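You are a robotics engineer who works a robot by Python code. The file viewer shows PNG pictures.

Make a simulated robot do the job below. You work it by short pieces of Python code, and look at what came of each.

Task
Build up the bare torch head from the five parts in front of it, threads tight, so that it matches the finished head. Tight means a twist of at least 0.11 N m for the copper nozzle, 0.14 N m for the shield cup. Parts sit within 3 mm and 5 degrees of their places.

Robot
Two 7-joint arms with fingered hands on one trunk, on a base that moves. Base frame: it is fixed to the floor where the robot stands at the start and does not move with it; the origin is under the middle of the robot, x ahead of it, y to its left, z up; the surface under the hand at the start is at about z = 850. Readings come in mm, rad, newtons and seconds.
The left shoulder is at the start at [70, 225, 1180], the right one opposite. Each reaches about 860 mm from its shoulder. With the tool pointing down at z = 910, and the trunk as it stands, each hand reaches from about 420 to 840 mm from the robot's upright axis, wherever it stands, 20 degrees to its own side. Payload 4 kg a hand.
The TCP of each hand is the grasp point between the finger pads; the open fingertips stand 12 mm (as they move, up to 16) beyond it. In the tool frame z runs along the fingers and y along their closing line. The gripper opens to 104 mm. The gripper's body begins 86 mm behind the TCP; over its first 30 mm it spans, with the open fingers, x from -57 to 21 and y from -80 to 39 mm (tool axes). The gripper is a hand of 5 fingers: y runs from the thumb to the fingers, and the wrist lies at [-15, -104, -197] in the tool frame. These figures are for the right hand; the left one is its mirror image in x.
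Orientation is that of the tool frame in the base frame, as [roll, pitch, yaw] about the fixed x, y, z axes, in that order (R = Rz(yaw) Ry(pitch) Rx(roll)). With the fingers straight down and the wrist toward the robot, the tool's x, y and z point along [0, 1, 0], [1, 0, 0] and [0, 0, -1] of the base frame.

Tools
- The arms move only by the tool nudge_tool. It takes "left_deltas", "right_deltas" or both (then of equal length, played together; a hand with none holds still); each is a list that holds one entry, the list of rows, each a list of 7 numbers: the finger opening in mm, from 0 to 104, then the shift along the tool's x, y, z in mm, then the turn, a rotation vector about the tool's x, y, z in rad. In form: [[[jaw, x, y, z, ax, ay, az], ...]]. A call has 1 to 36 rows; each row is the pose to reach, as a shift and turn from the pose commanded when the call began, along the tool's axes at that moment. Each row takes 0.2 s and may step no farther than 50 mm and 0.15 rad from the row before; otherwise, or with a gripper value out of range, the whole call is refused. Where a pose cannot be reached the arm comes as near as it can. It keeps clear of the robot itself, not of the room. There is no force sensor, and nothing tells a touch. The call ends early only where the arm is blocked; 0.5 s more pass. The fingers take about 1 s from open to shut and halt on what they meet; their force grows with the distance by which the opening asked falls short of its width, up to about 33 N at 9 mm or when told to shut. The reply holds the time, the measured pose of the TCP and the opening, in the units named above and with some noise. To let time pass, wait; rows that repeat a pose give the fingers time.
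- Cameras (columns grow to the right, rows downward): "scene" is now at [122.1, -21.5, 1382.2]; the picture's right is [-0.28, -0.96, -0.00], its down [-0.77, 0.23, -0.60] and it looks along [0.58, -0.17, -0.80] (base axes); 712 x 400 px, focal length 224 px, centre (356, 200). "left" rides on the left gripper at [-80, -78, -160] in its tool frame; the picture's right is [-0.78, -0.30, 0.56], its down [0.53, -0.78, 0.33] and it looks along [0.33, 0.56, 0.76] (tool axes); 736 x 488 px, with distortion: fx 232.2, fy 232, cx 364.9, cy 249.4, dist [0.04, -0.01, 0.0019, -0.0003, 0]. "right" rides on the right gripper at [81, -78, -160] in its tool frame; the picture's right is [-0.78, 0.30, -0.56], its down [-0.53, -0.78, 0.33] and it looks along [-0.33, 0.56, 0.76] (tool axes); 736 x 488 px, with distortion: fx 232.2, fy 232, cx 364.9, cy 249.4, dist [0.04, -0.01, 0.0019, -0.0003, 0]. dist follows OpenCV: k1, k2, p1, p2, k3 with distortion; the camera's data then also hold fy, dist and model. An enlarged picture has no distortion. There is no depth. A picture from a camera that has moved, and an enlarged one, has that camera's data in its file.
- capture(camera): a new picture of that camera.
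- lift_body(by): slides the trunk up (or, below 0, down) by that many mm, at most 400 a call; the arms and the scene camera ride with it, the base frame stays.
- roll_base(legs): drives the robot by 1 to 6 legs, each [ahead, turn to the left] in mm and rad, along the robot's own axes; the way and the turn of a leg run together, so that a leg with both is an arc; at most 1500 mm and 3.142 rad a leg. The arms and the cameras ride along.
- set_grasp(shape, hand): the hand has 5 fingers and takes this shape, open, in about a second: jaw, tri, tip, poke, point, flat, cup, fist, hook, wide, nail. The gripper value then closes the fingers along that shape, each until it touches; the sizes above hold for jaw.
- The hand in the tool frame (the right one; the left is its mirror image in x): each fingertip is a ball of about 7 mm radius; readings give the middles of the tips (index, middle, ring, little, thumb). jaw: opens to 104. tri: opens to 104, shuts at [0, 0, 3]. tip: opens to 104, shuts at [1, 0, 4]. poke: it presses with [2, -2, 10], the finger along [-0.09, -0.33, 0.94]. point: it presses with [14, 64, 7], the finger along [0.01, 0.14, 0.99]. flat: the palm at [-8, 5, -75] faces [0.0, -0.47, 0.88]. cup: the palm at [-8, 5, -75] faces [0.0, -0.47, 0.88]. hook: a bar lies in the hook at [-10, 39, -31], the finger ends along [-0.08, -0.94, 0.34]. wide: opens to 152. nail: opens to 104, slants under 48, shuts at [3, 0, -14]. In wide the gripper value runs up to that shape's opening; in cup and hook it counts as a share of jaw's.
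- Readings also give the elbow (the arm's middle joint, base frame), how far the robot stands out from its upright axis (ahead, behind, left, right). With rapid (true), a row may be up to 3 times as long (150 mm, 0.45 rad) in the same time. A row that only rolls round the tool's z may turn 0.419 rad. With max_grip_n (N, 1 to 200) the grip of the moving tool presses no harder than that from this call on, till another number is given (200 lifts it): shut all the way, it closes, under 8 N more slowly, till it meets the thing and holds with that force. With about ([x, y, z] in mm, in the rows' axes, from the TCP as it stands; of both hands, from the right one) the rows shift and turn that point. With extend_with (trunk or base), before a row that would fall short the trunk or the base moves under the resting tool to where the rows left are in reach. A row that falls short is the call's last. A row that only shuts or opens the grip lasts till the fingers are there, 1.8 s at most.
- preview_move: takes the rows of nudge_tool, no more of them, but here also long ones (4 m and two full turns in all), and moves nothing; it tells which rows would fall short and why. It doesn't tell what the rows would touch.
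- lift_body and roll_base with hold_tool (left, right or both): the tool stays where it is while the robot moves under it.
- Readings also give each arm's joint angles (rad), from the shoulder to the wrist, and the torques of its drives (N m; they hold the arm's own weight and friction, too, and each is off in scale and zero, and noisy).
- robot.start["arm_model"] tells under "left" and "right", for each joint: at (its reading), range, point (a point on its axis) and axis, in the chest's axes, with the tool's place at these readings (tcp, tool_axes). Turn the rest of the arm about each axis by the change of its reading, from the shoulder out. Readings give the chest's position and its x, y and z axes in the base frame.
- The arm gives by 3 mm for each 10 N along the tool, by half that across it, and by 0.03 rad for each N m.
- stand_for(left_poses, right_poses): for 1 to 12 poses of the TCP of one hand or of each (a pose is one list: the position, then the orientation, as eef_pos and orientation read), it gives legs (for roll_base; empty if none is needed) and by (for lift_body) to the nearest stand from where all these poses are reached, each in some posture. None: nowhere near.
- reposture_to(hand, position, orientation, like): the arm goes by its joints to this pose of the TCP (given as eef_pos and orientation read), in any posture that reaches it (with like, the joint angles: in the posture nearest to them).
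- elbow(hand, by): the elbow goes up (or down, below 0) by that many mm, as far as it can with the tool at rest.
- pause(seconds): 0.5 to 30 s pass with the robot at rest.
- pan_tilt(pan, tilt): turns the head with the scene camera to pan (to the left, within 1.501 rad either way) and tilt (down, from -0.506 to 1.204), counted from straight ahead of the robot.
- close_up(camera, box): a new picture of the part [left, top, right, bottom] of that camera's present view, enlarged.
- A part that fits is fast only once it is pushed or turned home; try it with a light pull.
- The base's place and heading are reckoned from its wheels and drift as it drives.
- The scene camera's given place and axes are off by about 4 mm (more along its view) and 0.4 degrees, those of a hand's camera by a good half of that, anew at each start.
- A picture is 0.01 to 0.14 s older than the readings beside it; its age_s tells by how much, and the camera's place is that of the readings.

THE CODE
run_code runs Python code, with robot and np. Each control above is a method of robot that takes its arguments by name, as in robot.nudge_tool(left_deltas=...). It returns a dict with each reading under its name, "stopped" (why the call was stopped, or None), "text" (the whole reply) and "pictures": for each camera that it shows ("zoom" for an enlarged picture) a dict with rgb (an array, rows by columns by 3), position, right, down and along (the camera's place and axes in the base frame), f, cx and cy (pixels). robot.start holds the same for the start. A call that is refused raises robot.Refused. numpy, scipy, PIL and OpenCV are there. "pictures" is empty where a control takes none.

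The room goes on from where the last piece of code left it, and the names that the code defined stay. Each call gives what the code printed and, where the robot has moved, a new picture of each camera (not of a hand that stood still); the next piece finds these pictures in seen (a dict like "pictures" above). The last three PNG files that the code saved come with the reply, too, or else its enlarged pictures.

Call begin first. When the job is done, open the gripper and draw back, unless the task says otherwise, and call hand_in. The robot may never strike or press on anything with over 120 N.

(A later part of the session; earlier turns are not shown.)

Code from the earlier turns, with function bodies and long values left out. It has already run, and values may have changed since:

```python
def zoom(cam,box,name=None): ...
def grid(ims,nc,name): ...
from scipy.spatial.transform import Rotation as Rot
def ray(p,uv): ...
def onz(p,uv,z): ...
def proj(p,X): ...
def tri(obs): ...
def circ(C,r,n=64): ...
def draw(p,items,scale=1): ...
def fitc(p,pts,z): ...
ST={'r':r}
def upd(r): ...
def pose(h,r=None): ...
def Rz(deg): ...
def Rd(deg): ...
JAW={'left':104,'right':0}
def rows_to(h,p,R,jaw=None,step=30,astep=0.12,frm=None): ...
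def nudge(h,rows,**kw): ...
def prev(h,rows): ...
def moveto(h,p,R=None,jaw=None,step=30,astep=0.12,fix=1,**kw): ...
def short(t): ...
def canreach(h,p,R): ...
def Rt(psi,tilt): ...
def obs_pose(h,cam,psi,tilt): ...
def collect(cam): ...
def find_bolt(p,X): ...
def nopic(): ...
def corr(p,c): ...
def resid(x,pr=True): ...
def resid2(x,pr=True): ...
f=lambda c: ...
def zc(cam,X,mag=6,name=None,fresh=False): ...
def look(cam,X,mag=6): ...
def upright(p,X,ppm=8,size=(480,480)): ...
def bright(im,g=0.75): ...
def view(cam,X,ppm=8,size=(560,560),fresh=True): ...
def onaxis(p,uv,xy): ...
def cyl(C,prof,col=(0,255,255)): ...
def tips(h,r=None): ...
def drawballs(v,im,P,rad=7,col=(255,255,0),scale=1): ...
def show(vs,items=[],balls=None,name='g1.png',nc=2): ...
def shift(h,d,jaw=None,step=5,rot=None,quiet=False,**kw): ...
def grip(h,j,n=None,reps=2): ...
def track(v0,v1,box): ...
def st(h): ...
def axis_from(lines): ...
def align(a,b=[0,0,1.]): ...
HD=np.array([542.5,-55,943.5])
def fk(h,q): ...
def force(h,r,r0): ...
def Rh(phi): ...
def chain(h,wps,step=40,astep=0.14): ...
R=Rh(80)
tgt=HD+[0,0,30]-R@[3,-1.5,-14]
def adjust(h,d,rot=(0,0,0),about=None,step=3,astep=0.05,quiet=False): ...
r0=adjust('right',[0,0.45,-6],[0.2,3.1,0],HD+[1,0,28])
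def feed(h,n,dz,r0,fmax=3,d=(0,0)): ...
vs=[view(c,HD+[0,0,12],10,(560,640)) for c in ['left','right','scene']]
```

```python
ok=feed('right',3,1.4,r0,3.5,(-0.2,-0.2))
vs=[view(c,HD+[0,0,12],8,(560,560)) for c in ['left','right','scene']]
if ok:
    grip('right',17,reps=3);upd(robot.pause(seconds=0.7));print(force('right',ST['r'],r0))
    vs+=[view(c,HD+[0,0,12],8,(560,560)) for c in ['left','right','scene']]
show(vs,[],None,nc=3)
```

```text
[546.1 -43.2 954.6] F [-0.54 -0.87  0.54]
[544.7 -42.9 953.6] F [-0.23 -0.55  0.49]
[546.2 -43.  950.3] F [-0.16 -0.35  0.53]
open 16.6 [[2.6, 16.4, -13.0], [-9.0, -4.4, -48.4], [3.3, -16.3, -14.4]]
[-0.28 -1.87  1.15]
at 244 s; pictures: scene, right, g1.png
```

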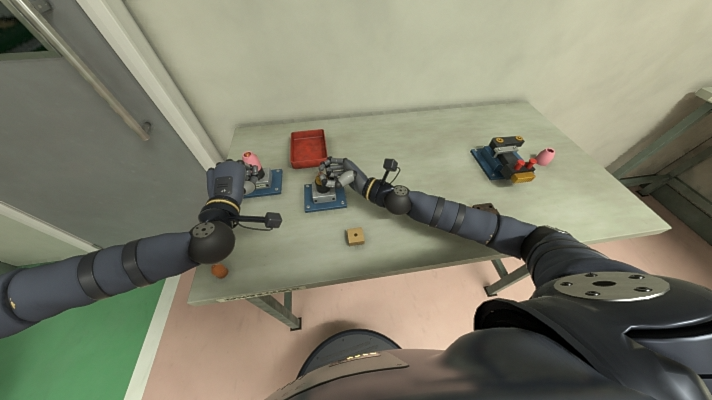

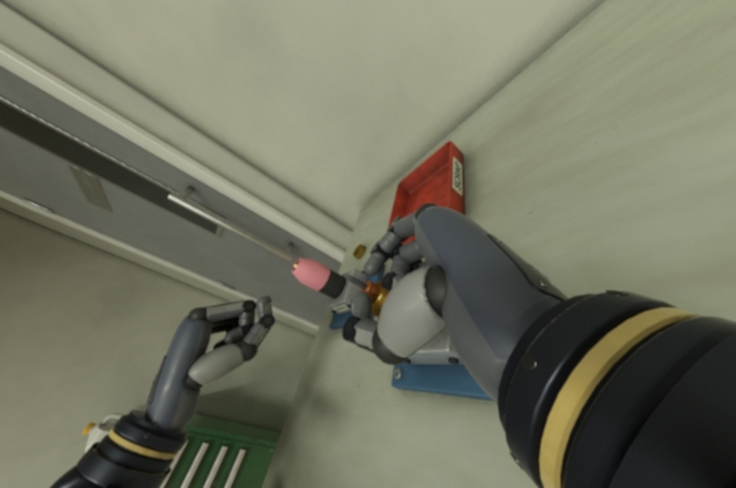

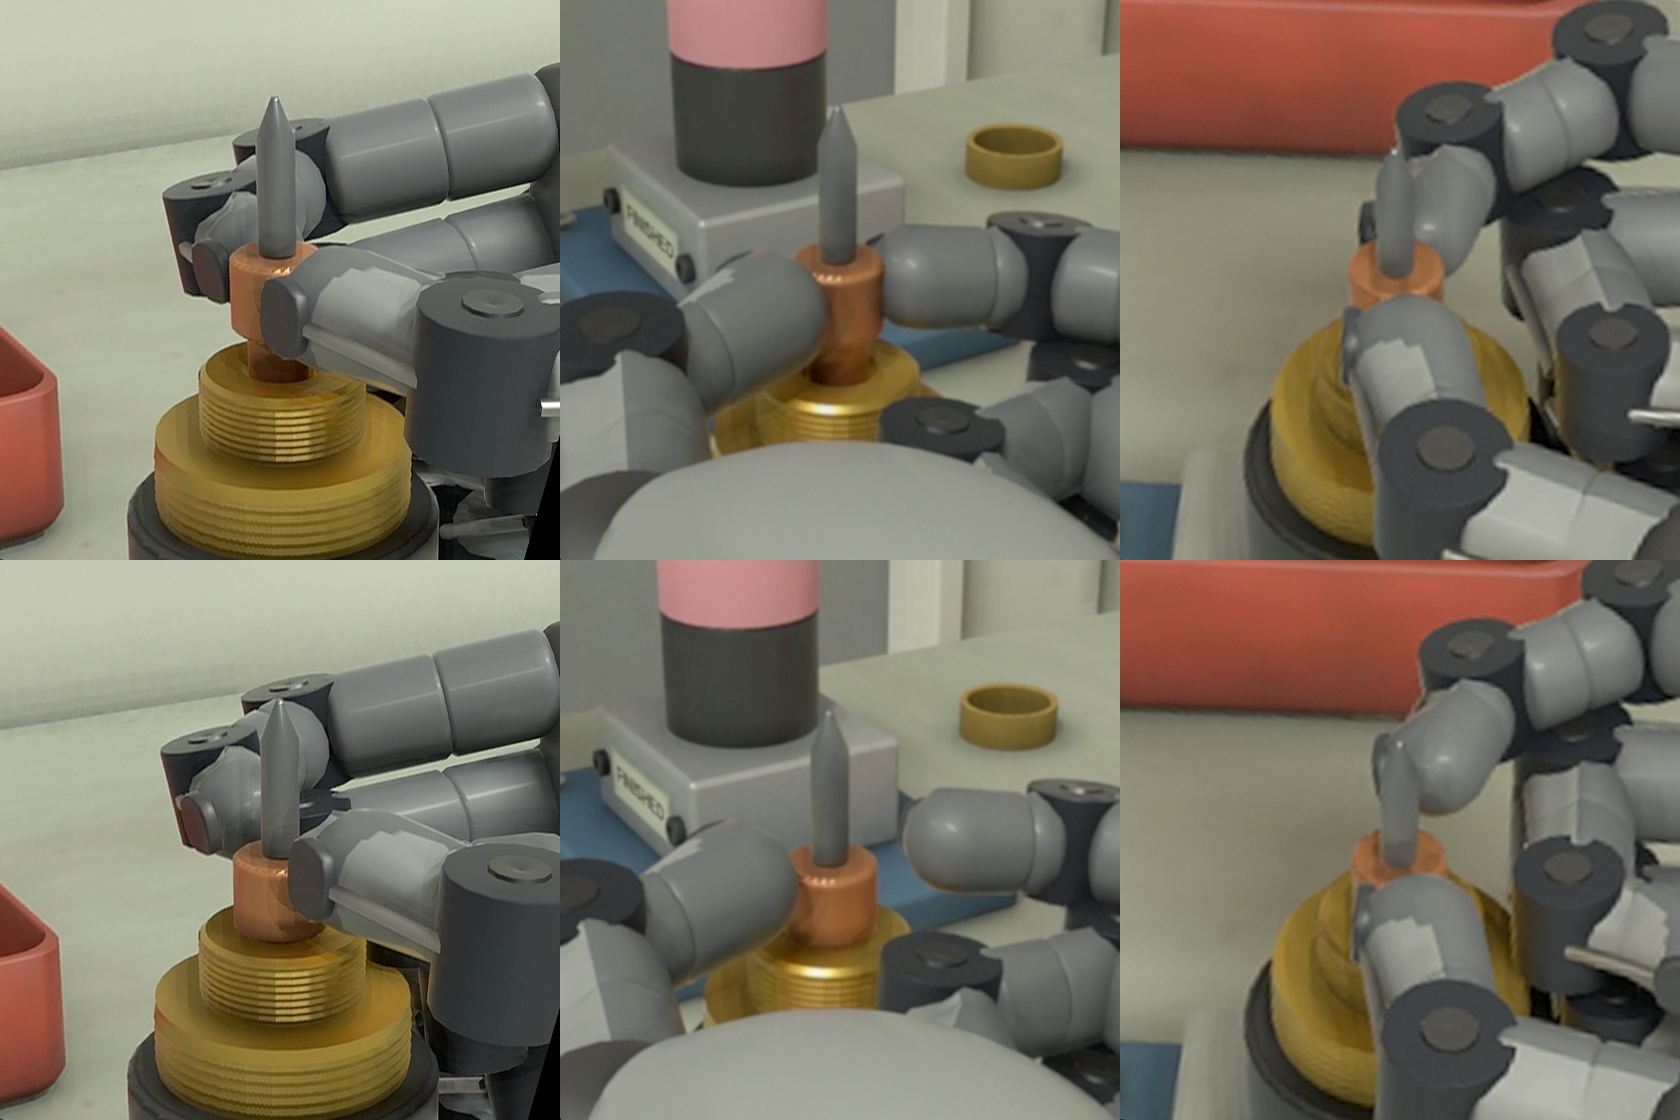

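```python
zt=pose('right')[1][:,2]
shift('right',-4*zt+[0,0,4],jaw=26,step=3)
shift('right',-60*zt+[0,0,20],jaw=30,step=15)
vs=[view(c,HD+[0,0,10],11,(560,640)) for c in ['left','scene']]
show(vs,[],None,nc=3)
```

```text
right at [544.5 -47.3 955.4] moved [-0.8 -2.7  3.5] open 25.3
right at [ 535.3 -107.7  975.4] moved [ -9.2 -60.4  20. ] open 29.2
at 246 s; pictures: scene, right, g1.png
```

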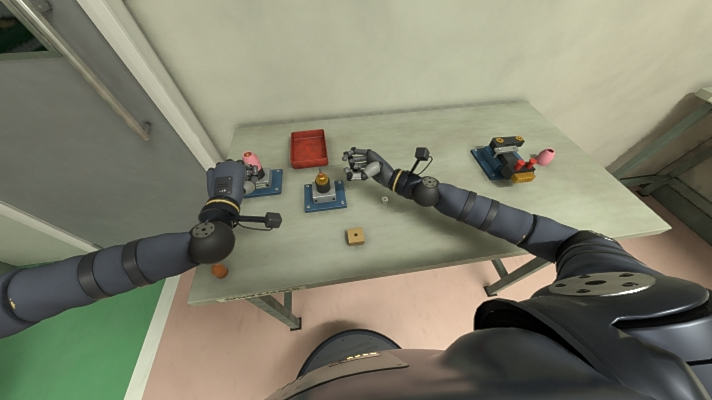

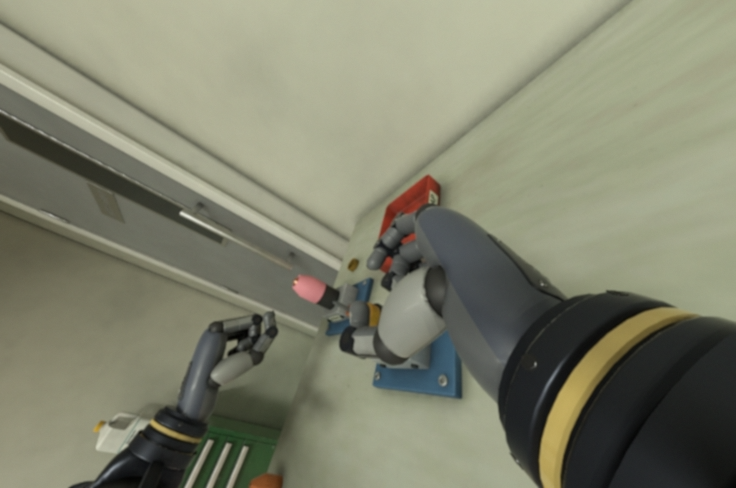

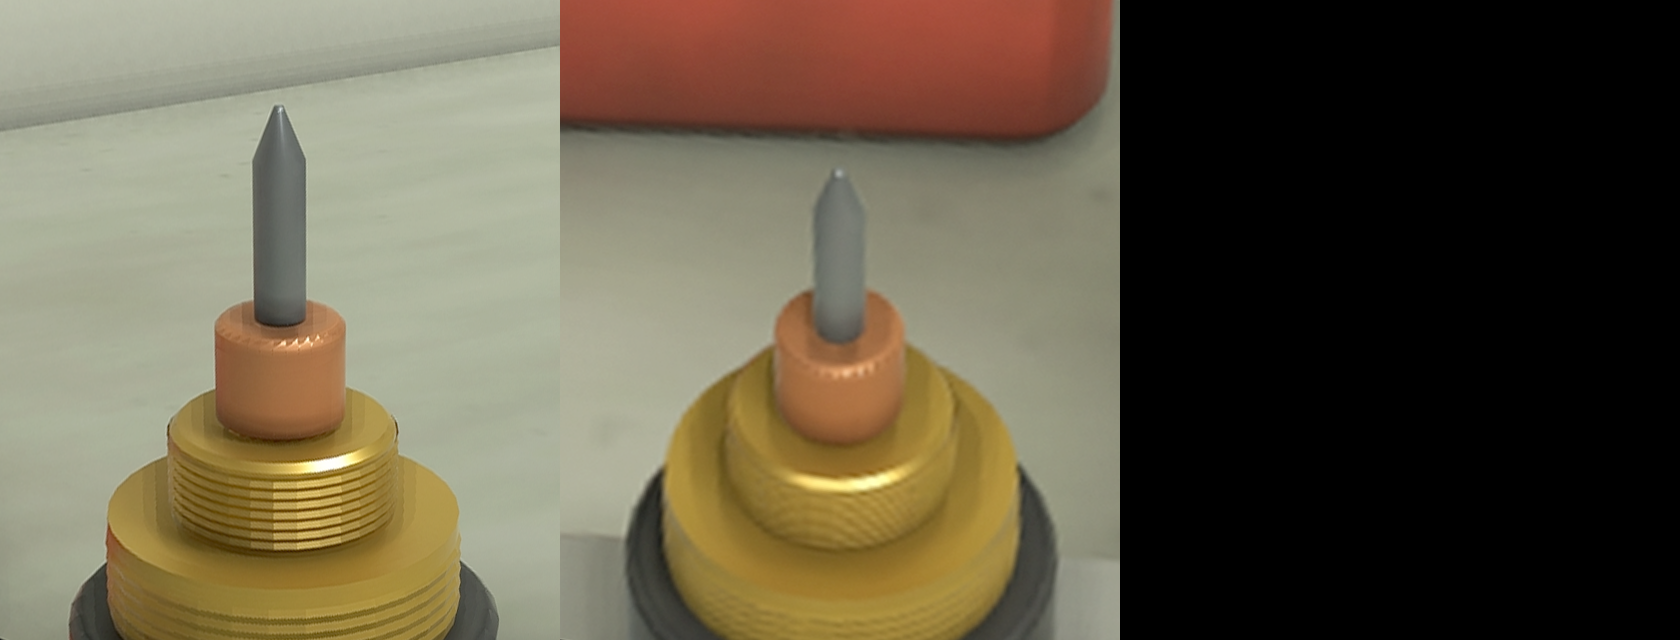

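```python
R=Rd(65)
rows=chain('right',[([510,-150,1010],Rh(80)),([476,-215,980],R)],step=30,astep=0.13);print(len(rows),short(prev('right',rows)['text']))
nudge('right',rows)
upd(robot.set_grasp(shape='tri',hand='right'));grip('right',36,reps=3)
moveto('right',[474,-218,900],R,fix=0,step=20);upd(robot.pause(seconds=0.5));st('right')
W=np.array([475.5,-217,850.5])
vs=[view(c,W+[0,0,10],10) for c in ['right','scene']]
show(vs,cyl(W,[(0,9.4),(15,9.4)]),'right')
```

```text
19 every row is in reach
open 35.6 [[8.6, 25.1, 4.2], [-8.9, 24.5, 4.2], [-0.1, -25.2, 2.7]]
right at [ 473.5 -217.6  903.7] err [-0.5  0.4  3.7] rot err [-0.12  0.37  0.21] open 36.4
right [ 473.6 -217.8  903.7] open 36.4 [[8.6, 25.1, 4.2], [-8.9, 24.5, 4.2], [0.1, -26.5, 3.2]]
at 256 s; pictures: scene, right, g1.png
```

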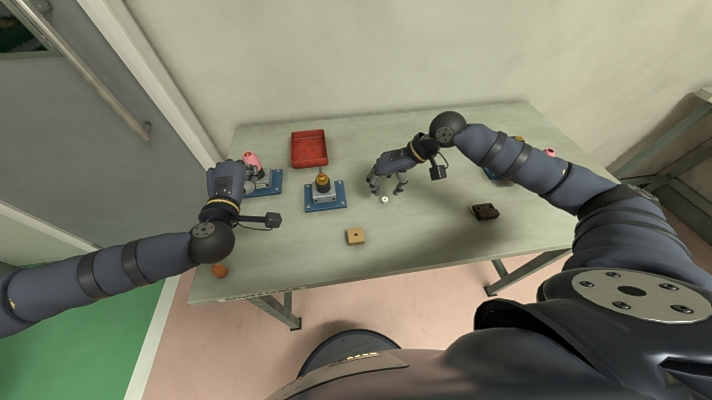

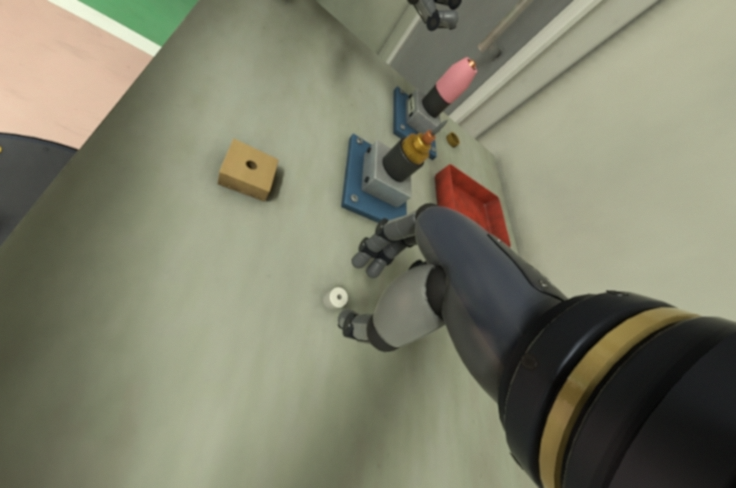

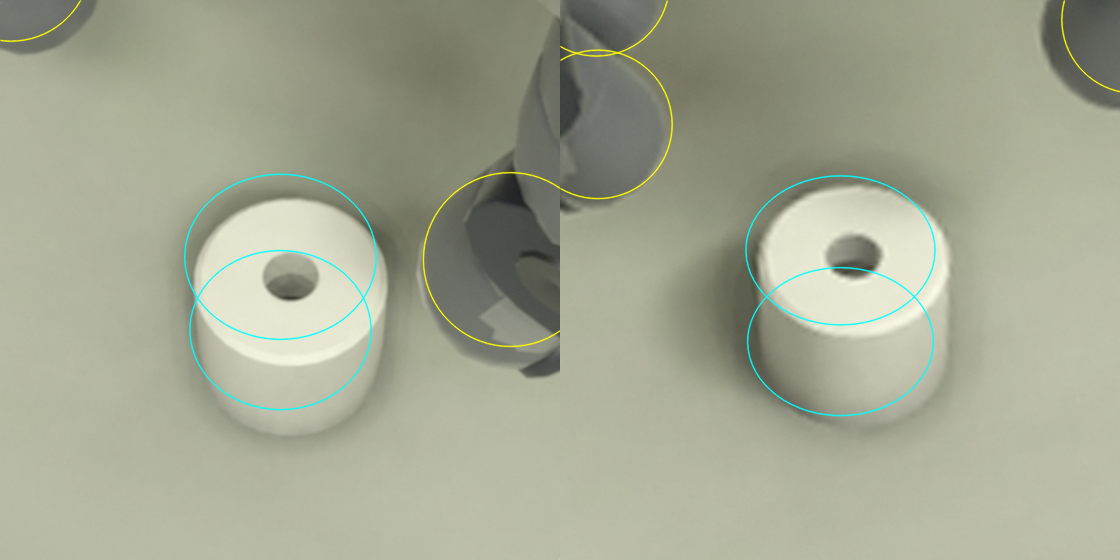

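```python
a=onz(vs[0],(290,276),866);b=onz(vs[1],(294,255),866);print(a,b,tri([(vs[0],(290,276)),(vs[1],(294,255))]))
W=np.array([474.6,-218.8,850.5])
tgt=W+[0,0,14.5]-R@[0,0.8,0]
moveto('right',tgt,R,fix=0,step=6);upd(robot.pause(seconds=0.5));st('right')
vs=[view(c,W+[0,0,10],7) for c in ['right','scene']]
show(vs,cyl(W,[(0,9.4),(15,9.4)]),'right')
```

```text
[ 473.31 -218.88  866.  ] [ 473.85 -217.69  866.  ] (array([ 474.71, -218.39,  864.13]), [0.35, 0.35])
right at [ 475.1 -219.7  863.1] err [ 0.84 -0.17 -1.9 ] rot err [-0.33 -0.22 -0.07] open 36.4
right [ 475.2 -219.8  863.3] open 36.4 [[8.6, 25.1, 4.2], [-8.9, 24.5, 4.2], [0.1, -26.5, 3.2]]
at 258 s; pictures: scene, right, g1.png
```

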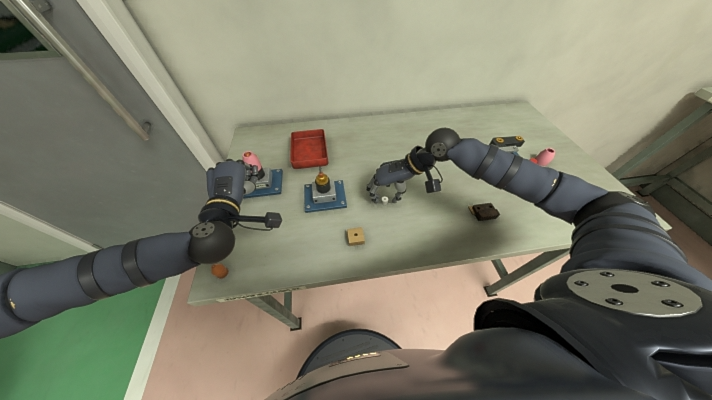

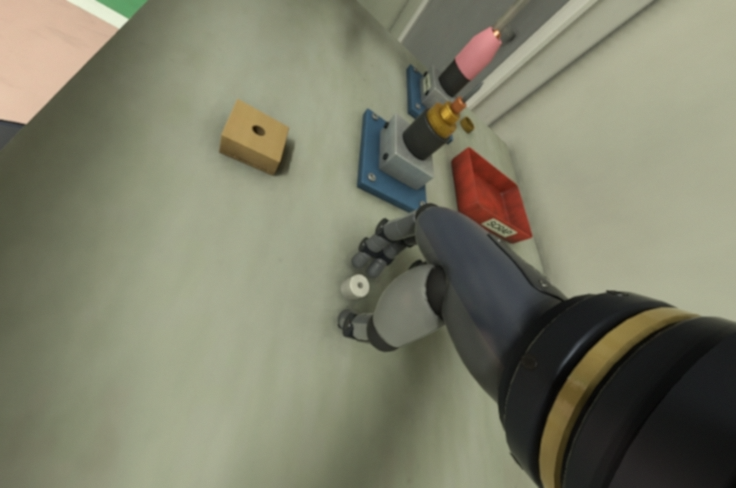

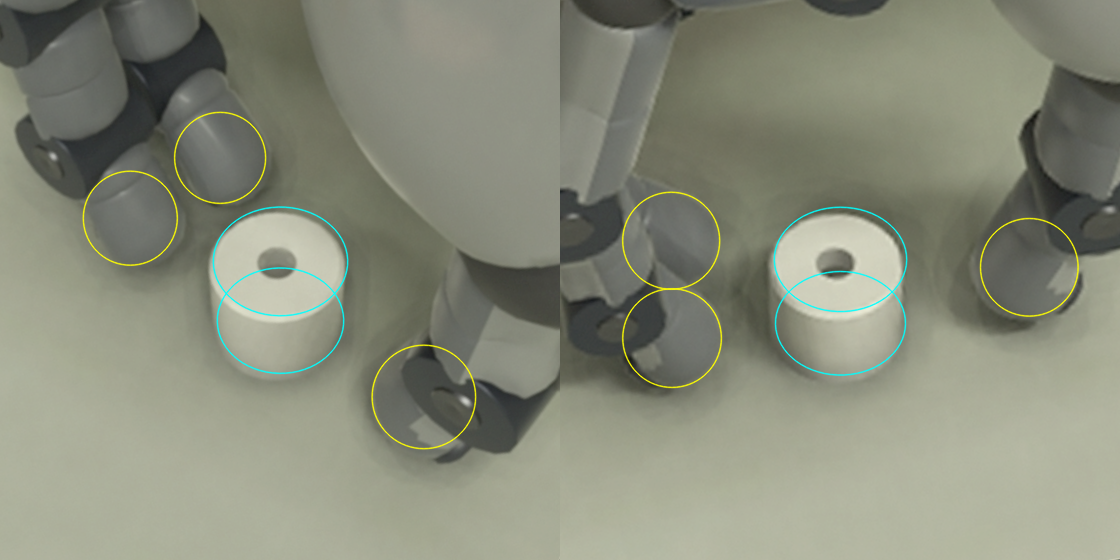

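```python
shift('right',R@[1.3,0.2,-0.3]);r0=ST['r']
grip('right',0,5,1);r=upd(robot.pause(seconds=0.7));st('right');print(force('right',r,r0))
vs=[view(c,W+[0,0,10],7) for c in ['right','scene']]
shift('right',[0,0,8],step=4);upd(robot.pause(seconds=3));st('right')
vs+=[view(c,W+[0,0,18],7) for c in ['right','scene']]
show(vs,[],None)
```

```text
right at [ 474.3 -218.7  864. ] moved [-0.9  1.1  0.7] open 36.4
open 12.4 [[8.7, 14.1, 3.5], [-8.0, 10.2, 4.4], [-0.8, -14.0, 2.8]]
right [ 474.2 -218.7  864.1] open 11.2 [[8.1, 12.9, 4.3], [-8.0, 10.2, 4.4], [-0.3, -15.0, 2.3]]
[0.64 0.8  0.01]
right at [ 473.2 -219.5  872.3] moved [-1.  -0.8  8.2] open 11.2
right [ 473.1 -219.5  872.1] open 11.2 [[9.3, 13.6, 4.1], [-8.0, 10.2, 4.4], [-0.3, -15.0, 2.3]]
at 264 s; pictures: scene, right, g1.png
```

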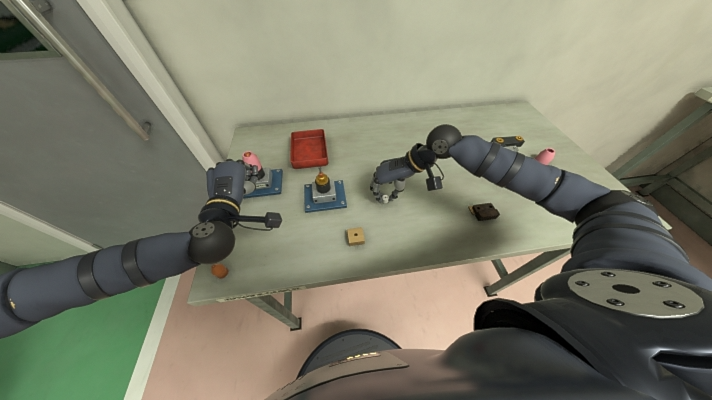

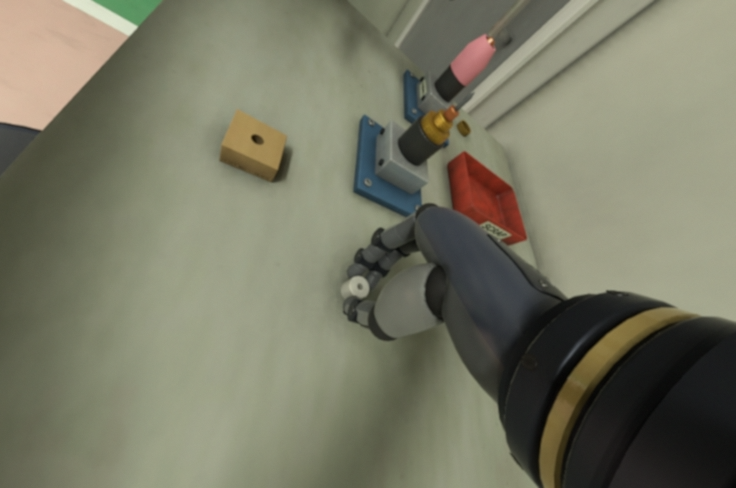

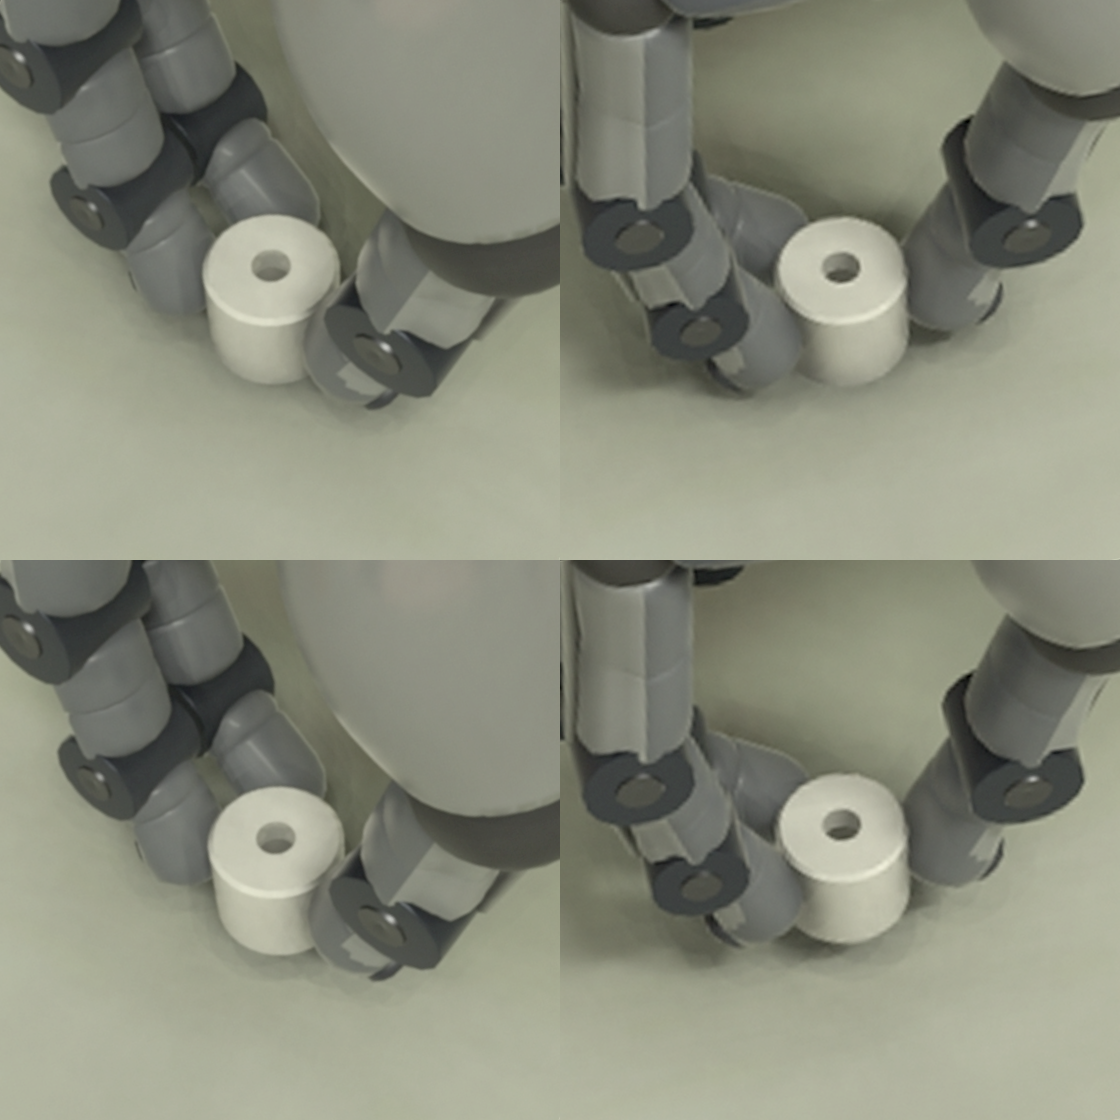

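```python
tgt=HD+[0,0,51]-R@[1.2,-0.8,0]
nudge('right',chain('right',[([474,-218,930],R),([500,-170,1010],R),(tgt+[0,0,15],R)],step=25))
moveto('right',tgt,R,fix=0,step=5);st('right')
vs=[view(c,HD+[0,0,30],8,(560,640)) for c in ['left','right','scene']]
show(vs,[],None,nc=3)
```

```text
right at [544.1 -55.2 993.9] err [ 0.17 -0.42 -0.6 ] rot err [ 0.21 -0.04 -0.13] open 11.4
right [544.1 -55.2 993.9] open 11.4 [[9.3, 13.6, 4.1], [-9.2, 10.9, 4.1], [0.6, -15.2, 3.2]]
at 268 s; pictures: scene, right, g1.png
```

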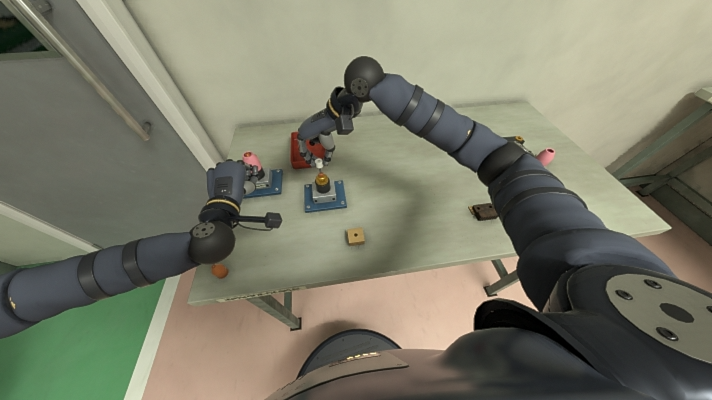

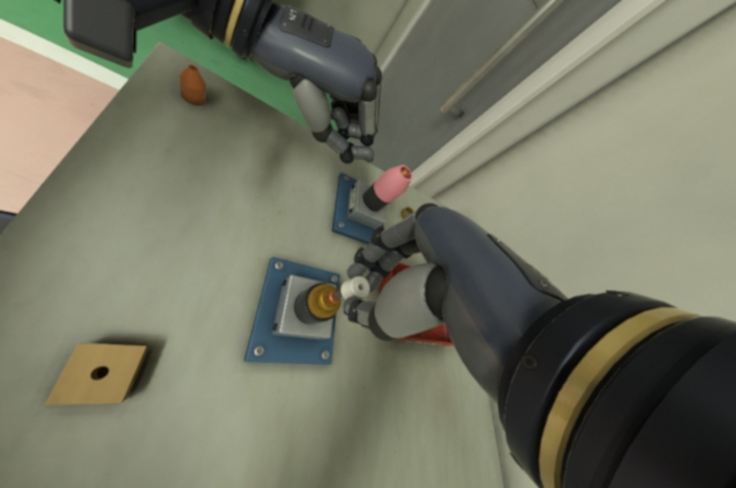

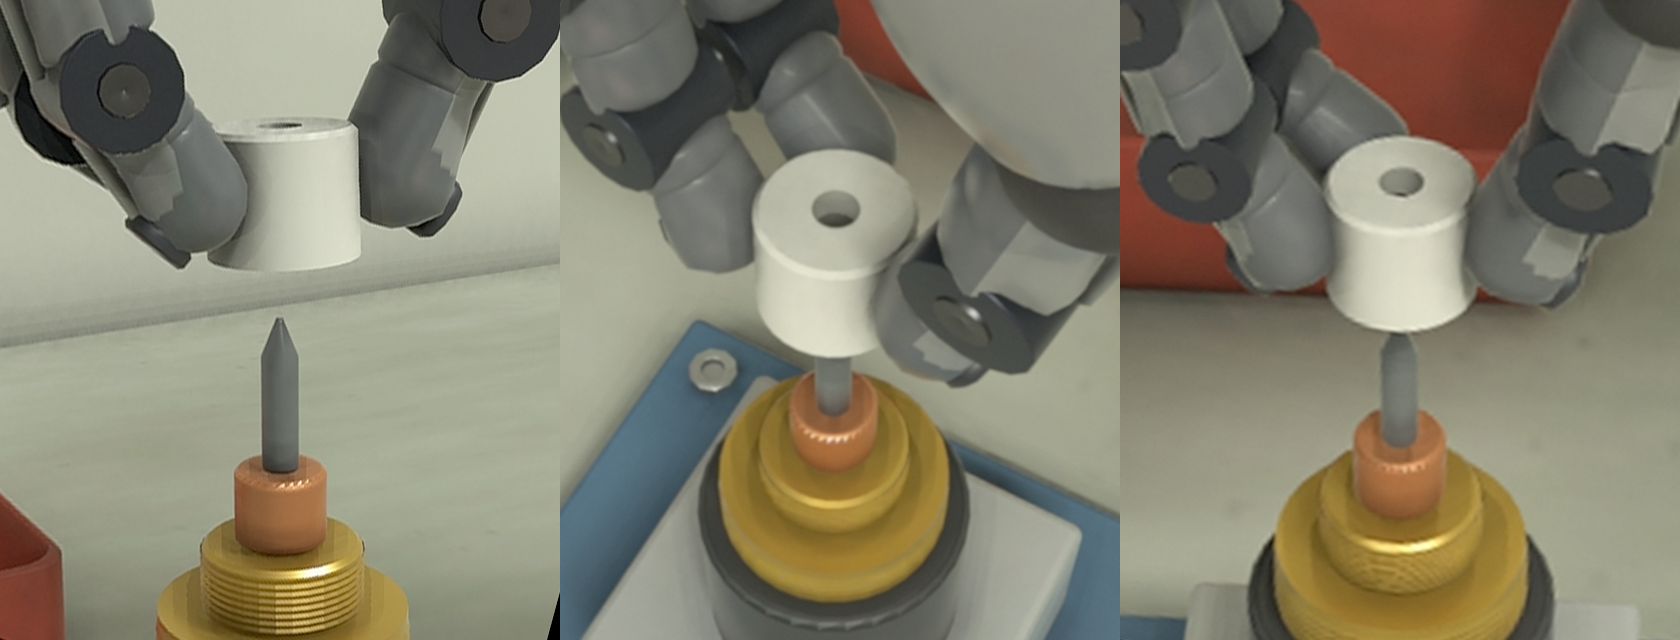

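```python
r0=shift('right',[0,0.2,-12],step=3)
ok=feed('right',7,2,r0,3)
vs=[view(c,HD+[0,0,15],8,(560,640)) for c in ['left','right','scene']]
show(vs,[],None,nc=3)
```

```text
right at [545.6 -53.9 982.2] moved [  1.5   1.3 -11.7] open 11.4
[545.7 -54.4 980.3] F [ 0.53  0.25 -0.24]
[544.9 -55.3 978.1] F [ 0.1  -0.03  0.01]
[545.  -55.8 977.2] F [ 0.68  0.19 -0.72]
[546.3 -54.9 974. ] F [ 0.12 -0.06  0.01]
[543.6 -56.5 972. ] F [ 0.59  0.06 -0.78]
[544.1 -55.3 970.4] F [ 0.17  0.09 -0.04]
[543.9 -57.4 967.6] F [ 0.18 -0.18  0.58]
at 274 s; pictures: scene, right, g1.png
```

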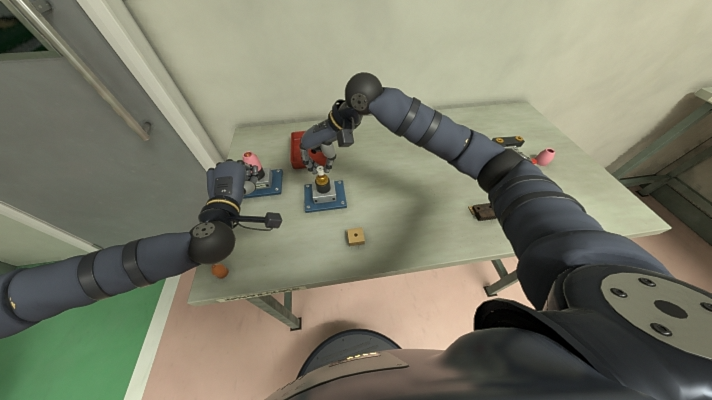

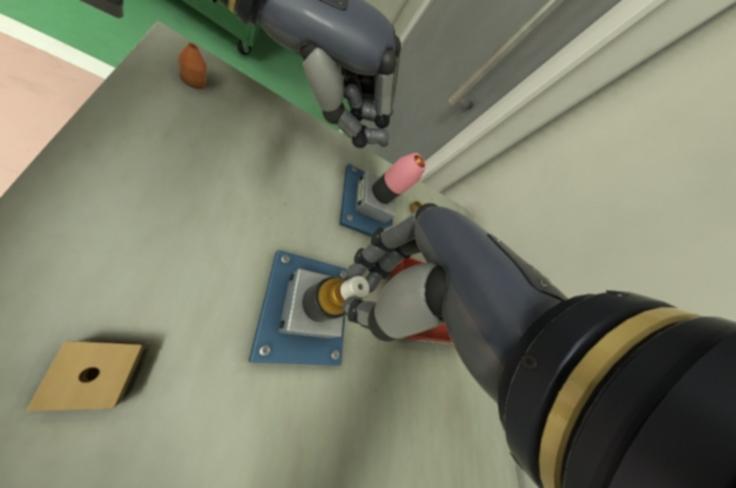

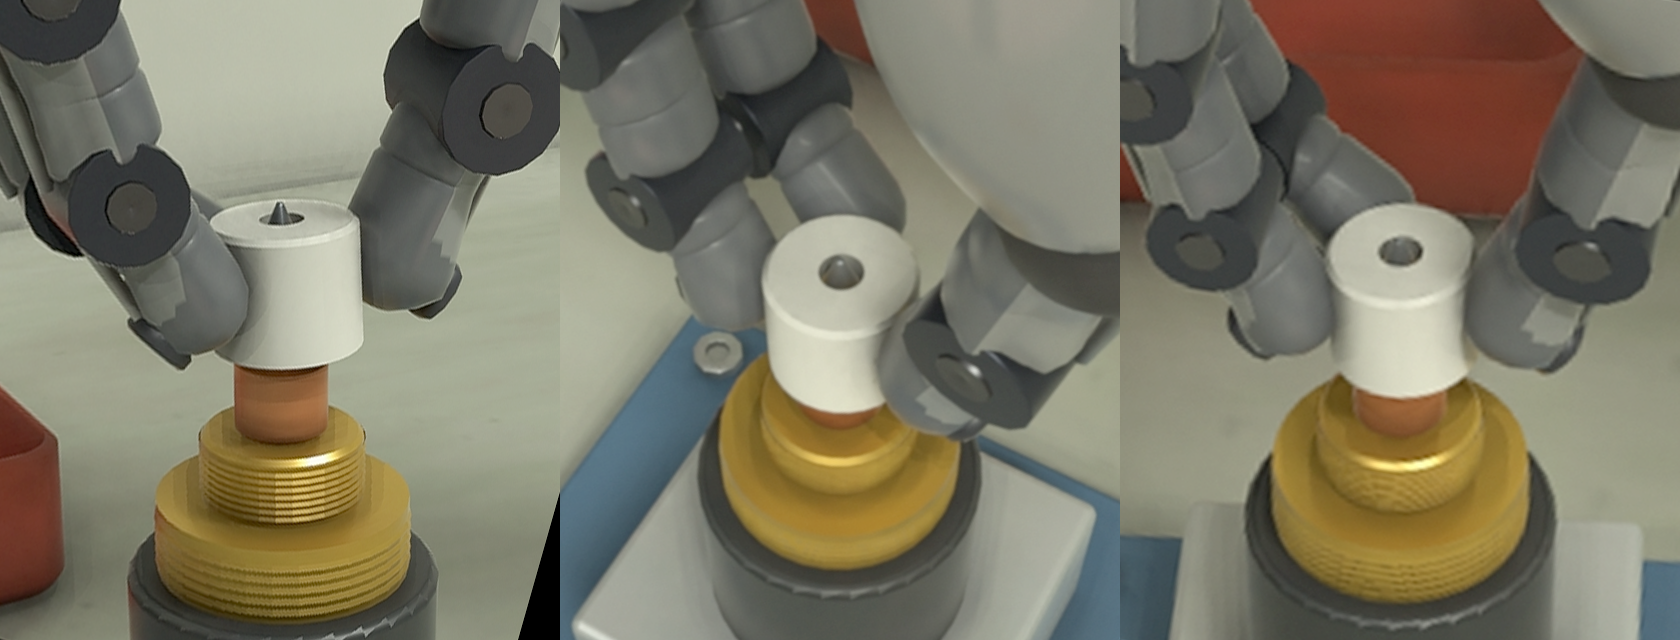

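```python
ok=feed('right',7,1.6,r0,2.5,(0.3,0.45))
vs=[view(c,HD+[0,0,10],8,(560,640)) for c in ['left','right','scene']]
show(vs,[],None,nc=3)
```

```text
[545.2 -55.4 966.7] F [ 0.08 -0.15  0.17]
[543.1 -56.9 967.1] F [-0.04 -0.37  0.58]
[545.1 -55.7 964.4] F [ 0.36 -0.07  0.02]
[545.4 -55.1 961.8] F [ 0.06 -0.26  0.51]
[544.6 -55.6 960.4] F [-0.05 -0.17  0.2 ]
[545.5 -54.9 957.4] F [-0.03 -0.12  0.16]
[545.5 -55.  956.5] F [-0.09 -0.1   0.14]
at 277 s; pictures: scene, right, g1.png
```

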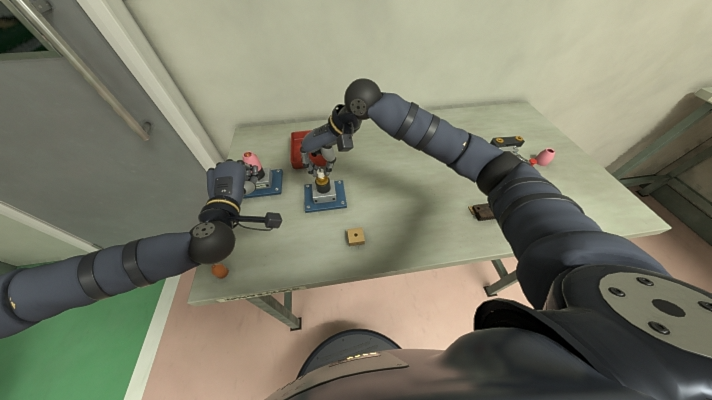

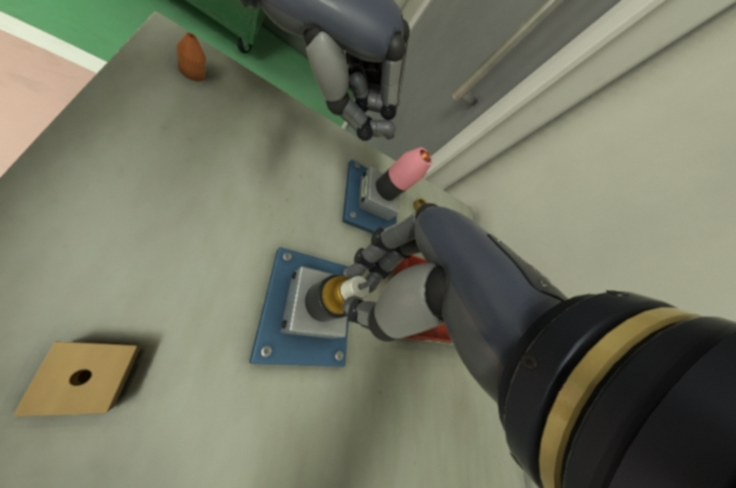

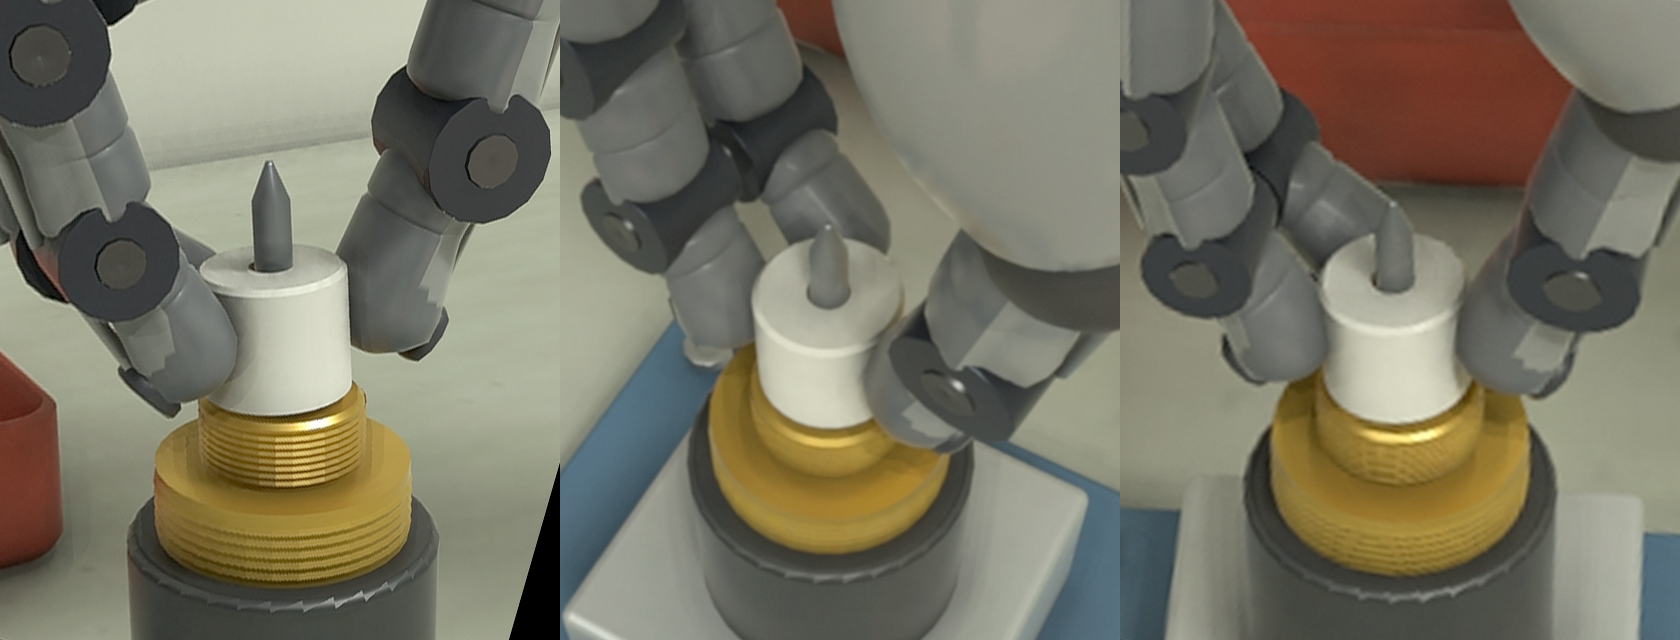

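```python
ok=feed('right',4,1.0,r0,2.5,(-0.3,-0.5))
vs=[view(c,HD+[0,0,10],8,(560,560)) for c in ['left','right','scene']]
grip('right',34,reps=3);robot.pause(seconds=0.5)
shift('right',[0,0,60],step=10)
vs+=[view(c,HD+[0,0,10],8,(560,560)) for c in ['left','right','scene']]
show(vs,[],None,nc=3)
```

```text
[545.1 -57.4 955.7] F [0.06 0.28 1.09]
[544.9 -57.9 955.4] F [0.79 1.34 1.62]
[544.9 -57.8 955.3] F [0.1  0.08 3.64]
open 33.3 [[8.8, 24.2, 4.6], [-8.8, 23.8, 4.5], [0.3, -24.9, 2.0]]
right at [ 543.8  -53.8 1015.4] moved [-2.2  2.4 61.5] open 33.3
at 283 s; pictures: scene, right, g1.png
```

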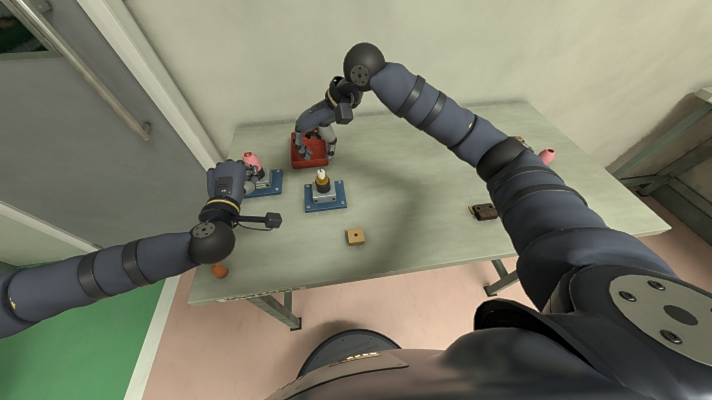

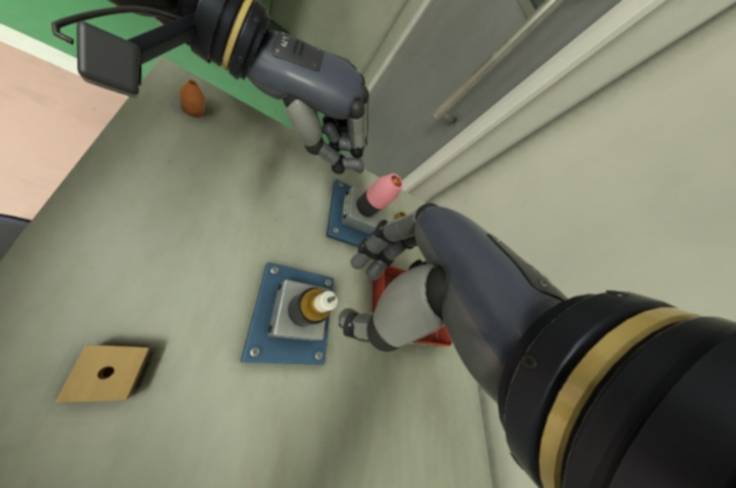

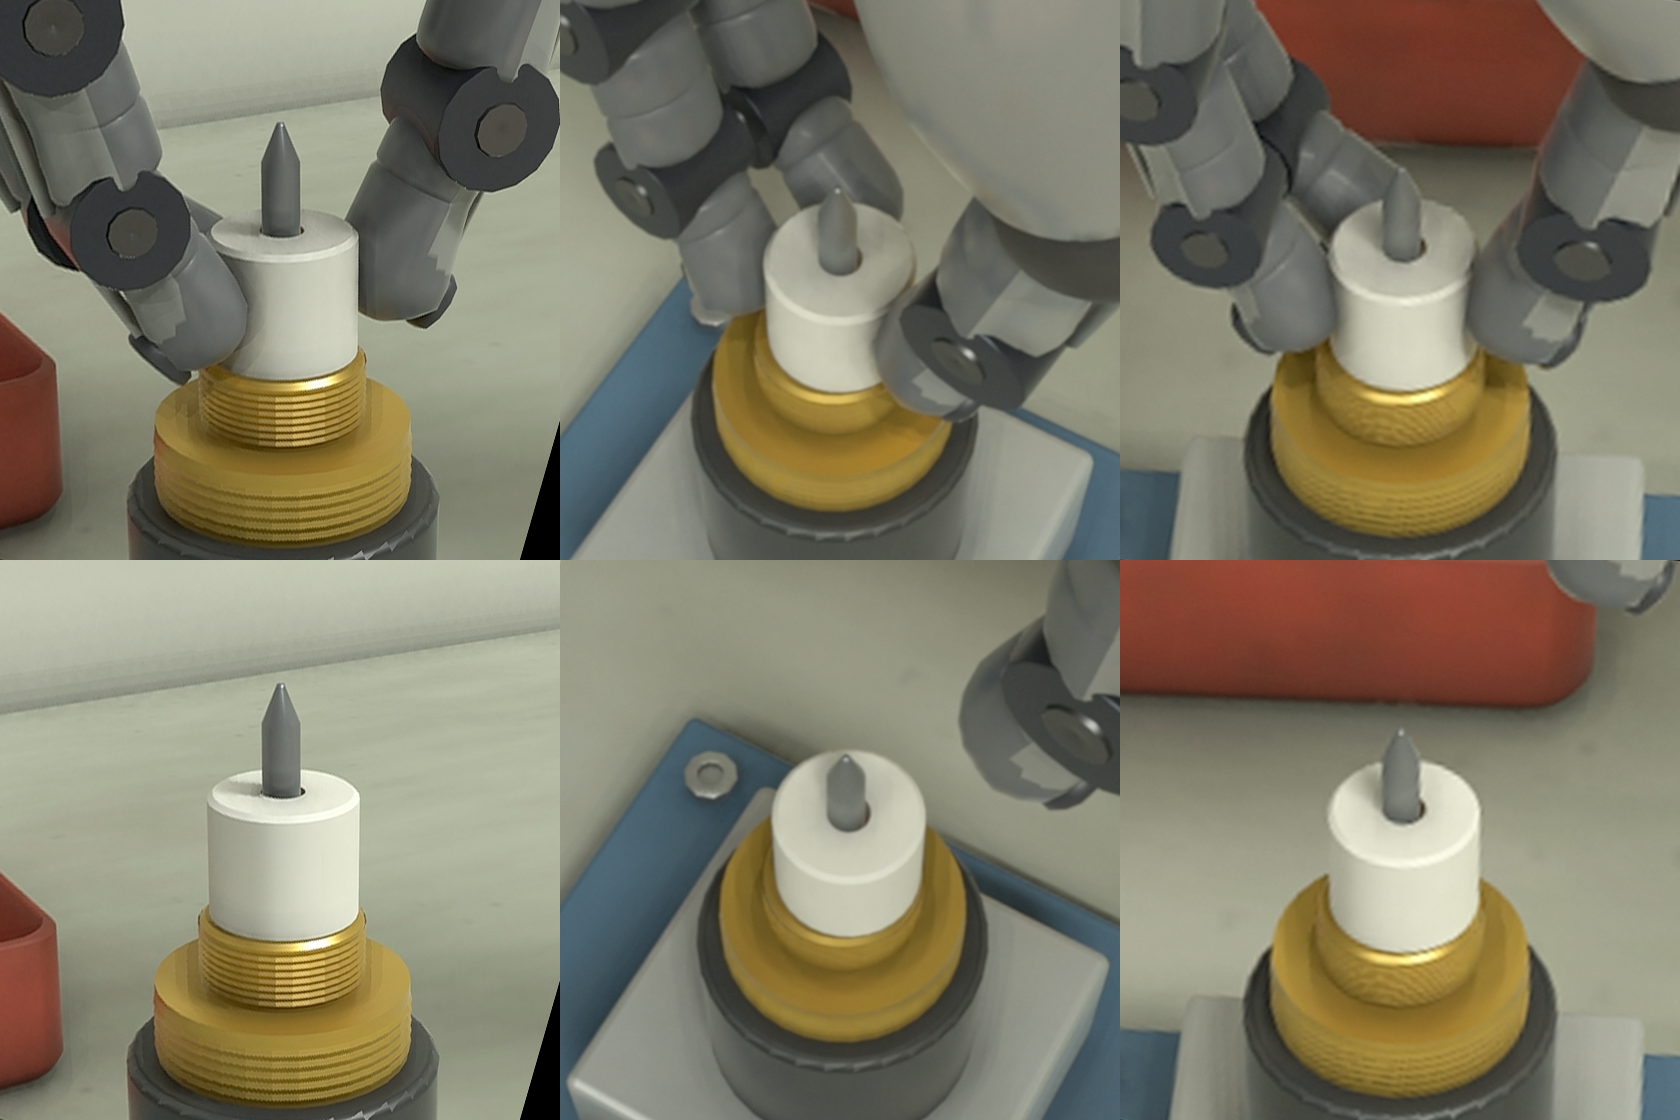

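```python
shift('right',[-30,-120,40],step=30)
upd(robot.set_grasp(shape='fist',hand='right'));JAW['right']=0
p,Rr=obs_pose('right',[390,-170,1025],8,45);print(p,canreach('right',p,Rr))
moveto('right',p,Rr,fix=0)
# finished head heights from the left camera before it leaves
moveto('left',[520,170,1040],Rt(-8,35),fix=0)
RL=Rd(-45)
print(canreach('left',[390,231,960],RL))
moveto('left',[420,231,1000],RL,fix=0)
upd(robot.set_grasp(shape='tri',hand='left'));grip('left',48,reps=3)
moveto('left',[388,228,935],RL,fix=0,step=20);upd(robot.pause(seconds=0.5));st('left')
N=np.array([388,227,850.5])
vs=[view(c,N+[0,0,20],8) for c in ['left','scene']]
FH=np.array([647,121.4,943.5])
vs+=[view('right',FH+[0,0,5],6),view('right',HD+[0,0,5],6)]
show(vs,[],None)
```

```text
right at [ 513.1 -175.4 1055.6] moved [ -30.7 -121.6   40.2] open 33.4
[ 567.93 -226.79  967.02] every row is in reach
right at [ 568.8 -228.   967.7] err [ 0.87 -1.21  0.68] rot err [-0.24  0.07  0.2 ] open 0.2
left at [ 519.2  166.6 1040.5] err [-0.8 -3.4  0.5] rot err [-0.17  0.04  0.05] open 0.0
every row is in reach
left at [ 419.7  233.5 1001.5] err [-0.3  2.5  1.5] rot err [ 0.47 -0.1  -0.02] open 0.0
open 47.8 [[-9.4, 31.5, 3.4], [8.7, 30.7, 3.0], [-0.1, -31.0, 2.8]]
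left at [387.5 226.5 933.1] err [-0.5 -1.5 -1.9] rot err [-0.14  0.19  0.15] open 47.6
left [387.7 226.6 933. ] open 47.6 [[-9.4, 31.5, 3.4], [8.7, 30.7, 3.0], [-0.1, -31.0, 2.8]]
at 296 s; pictures: scene, right, left, g1.png
```

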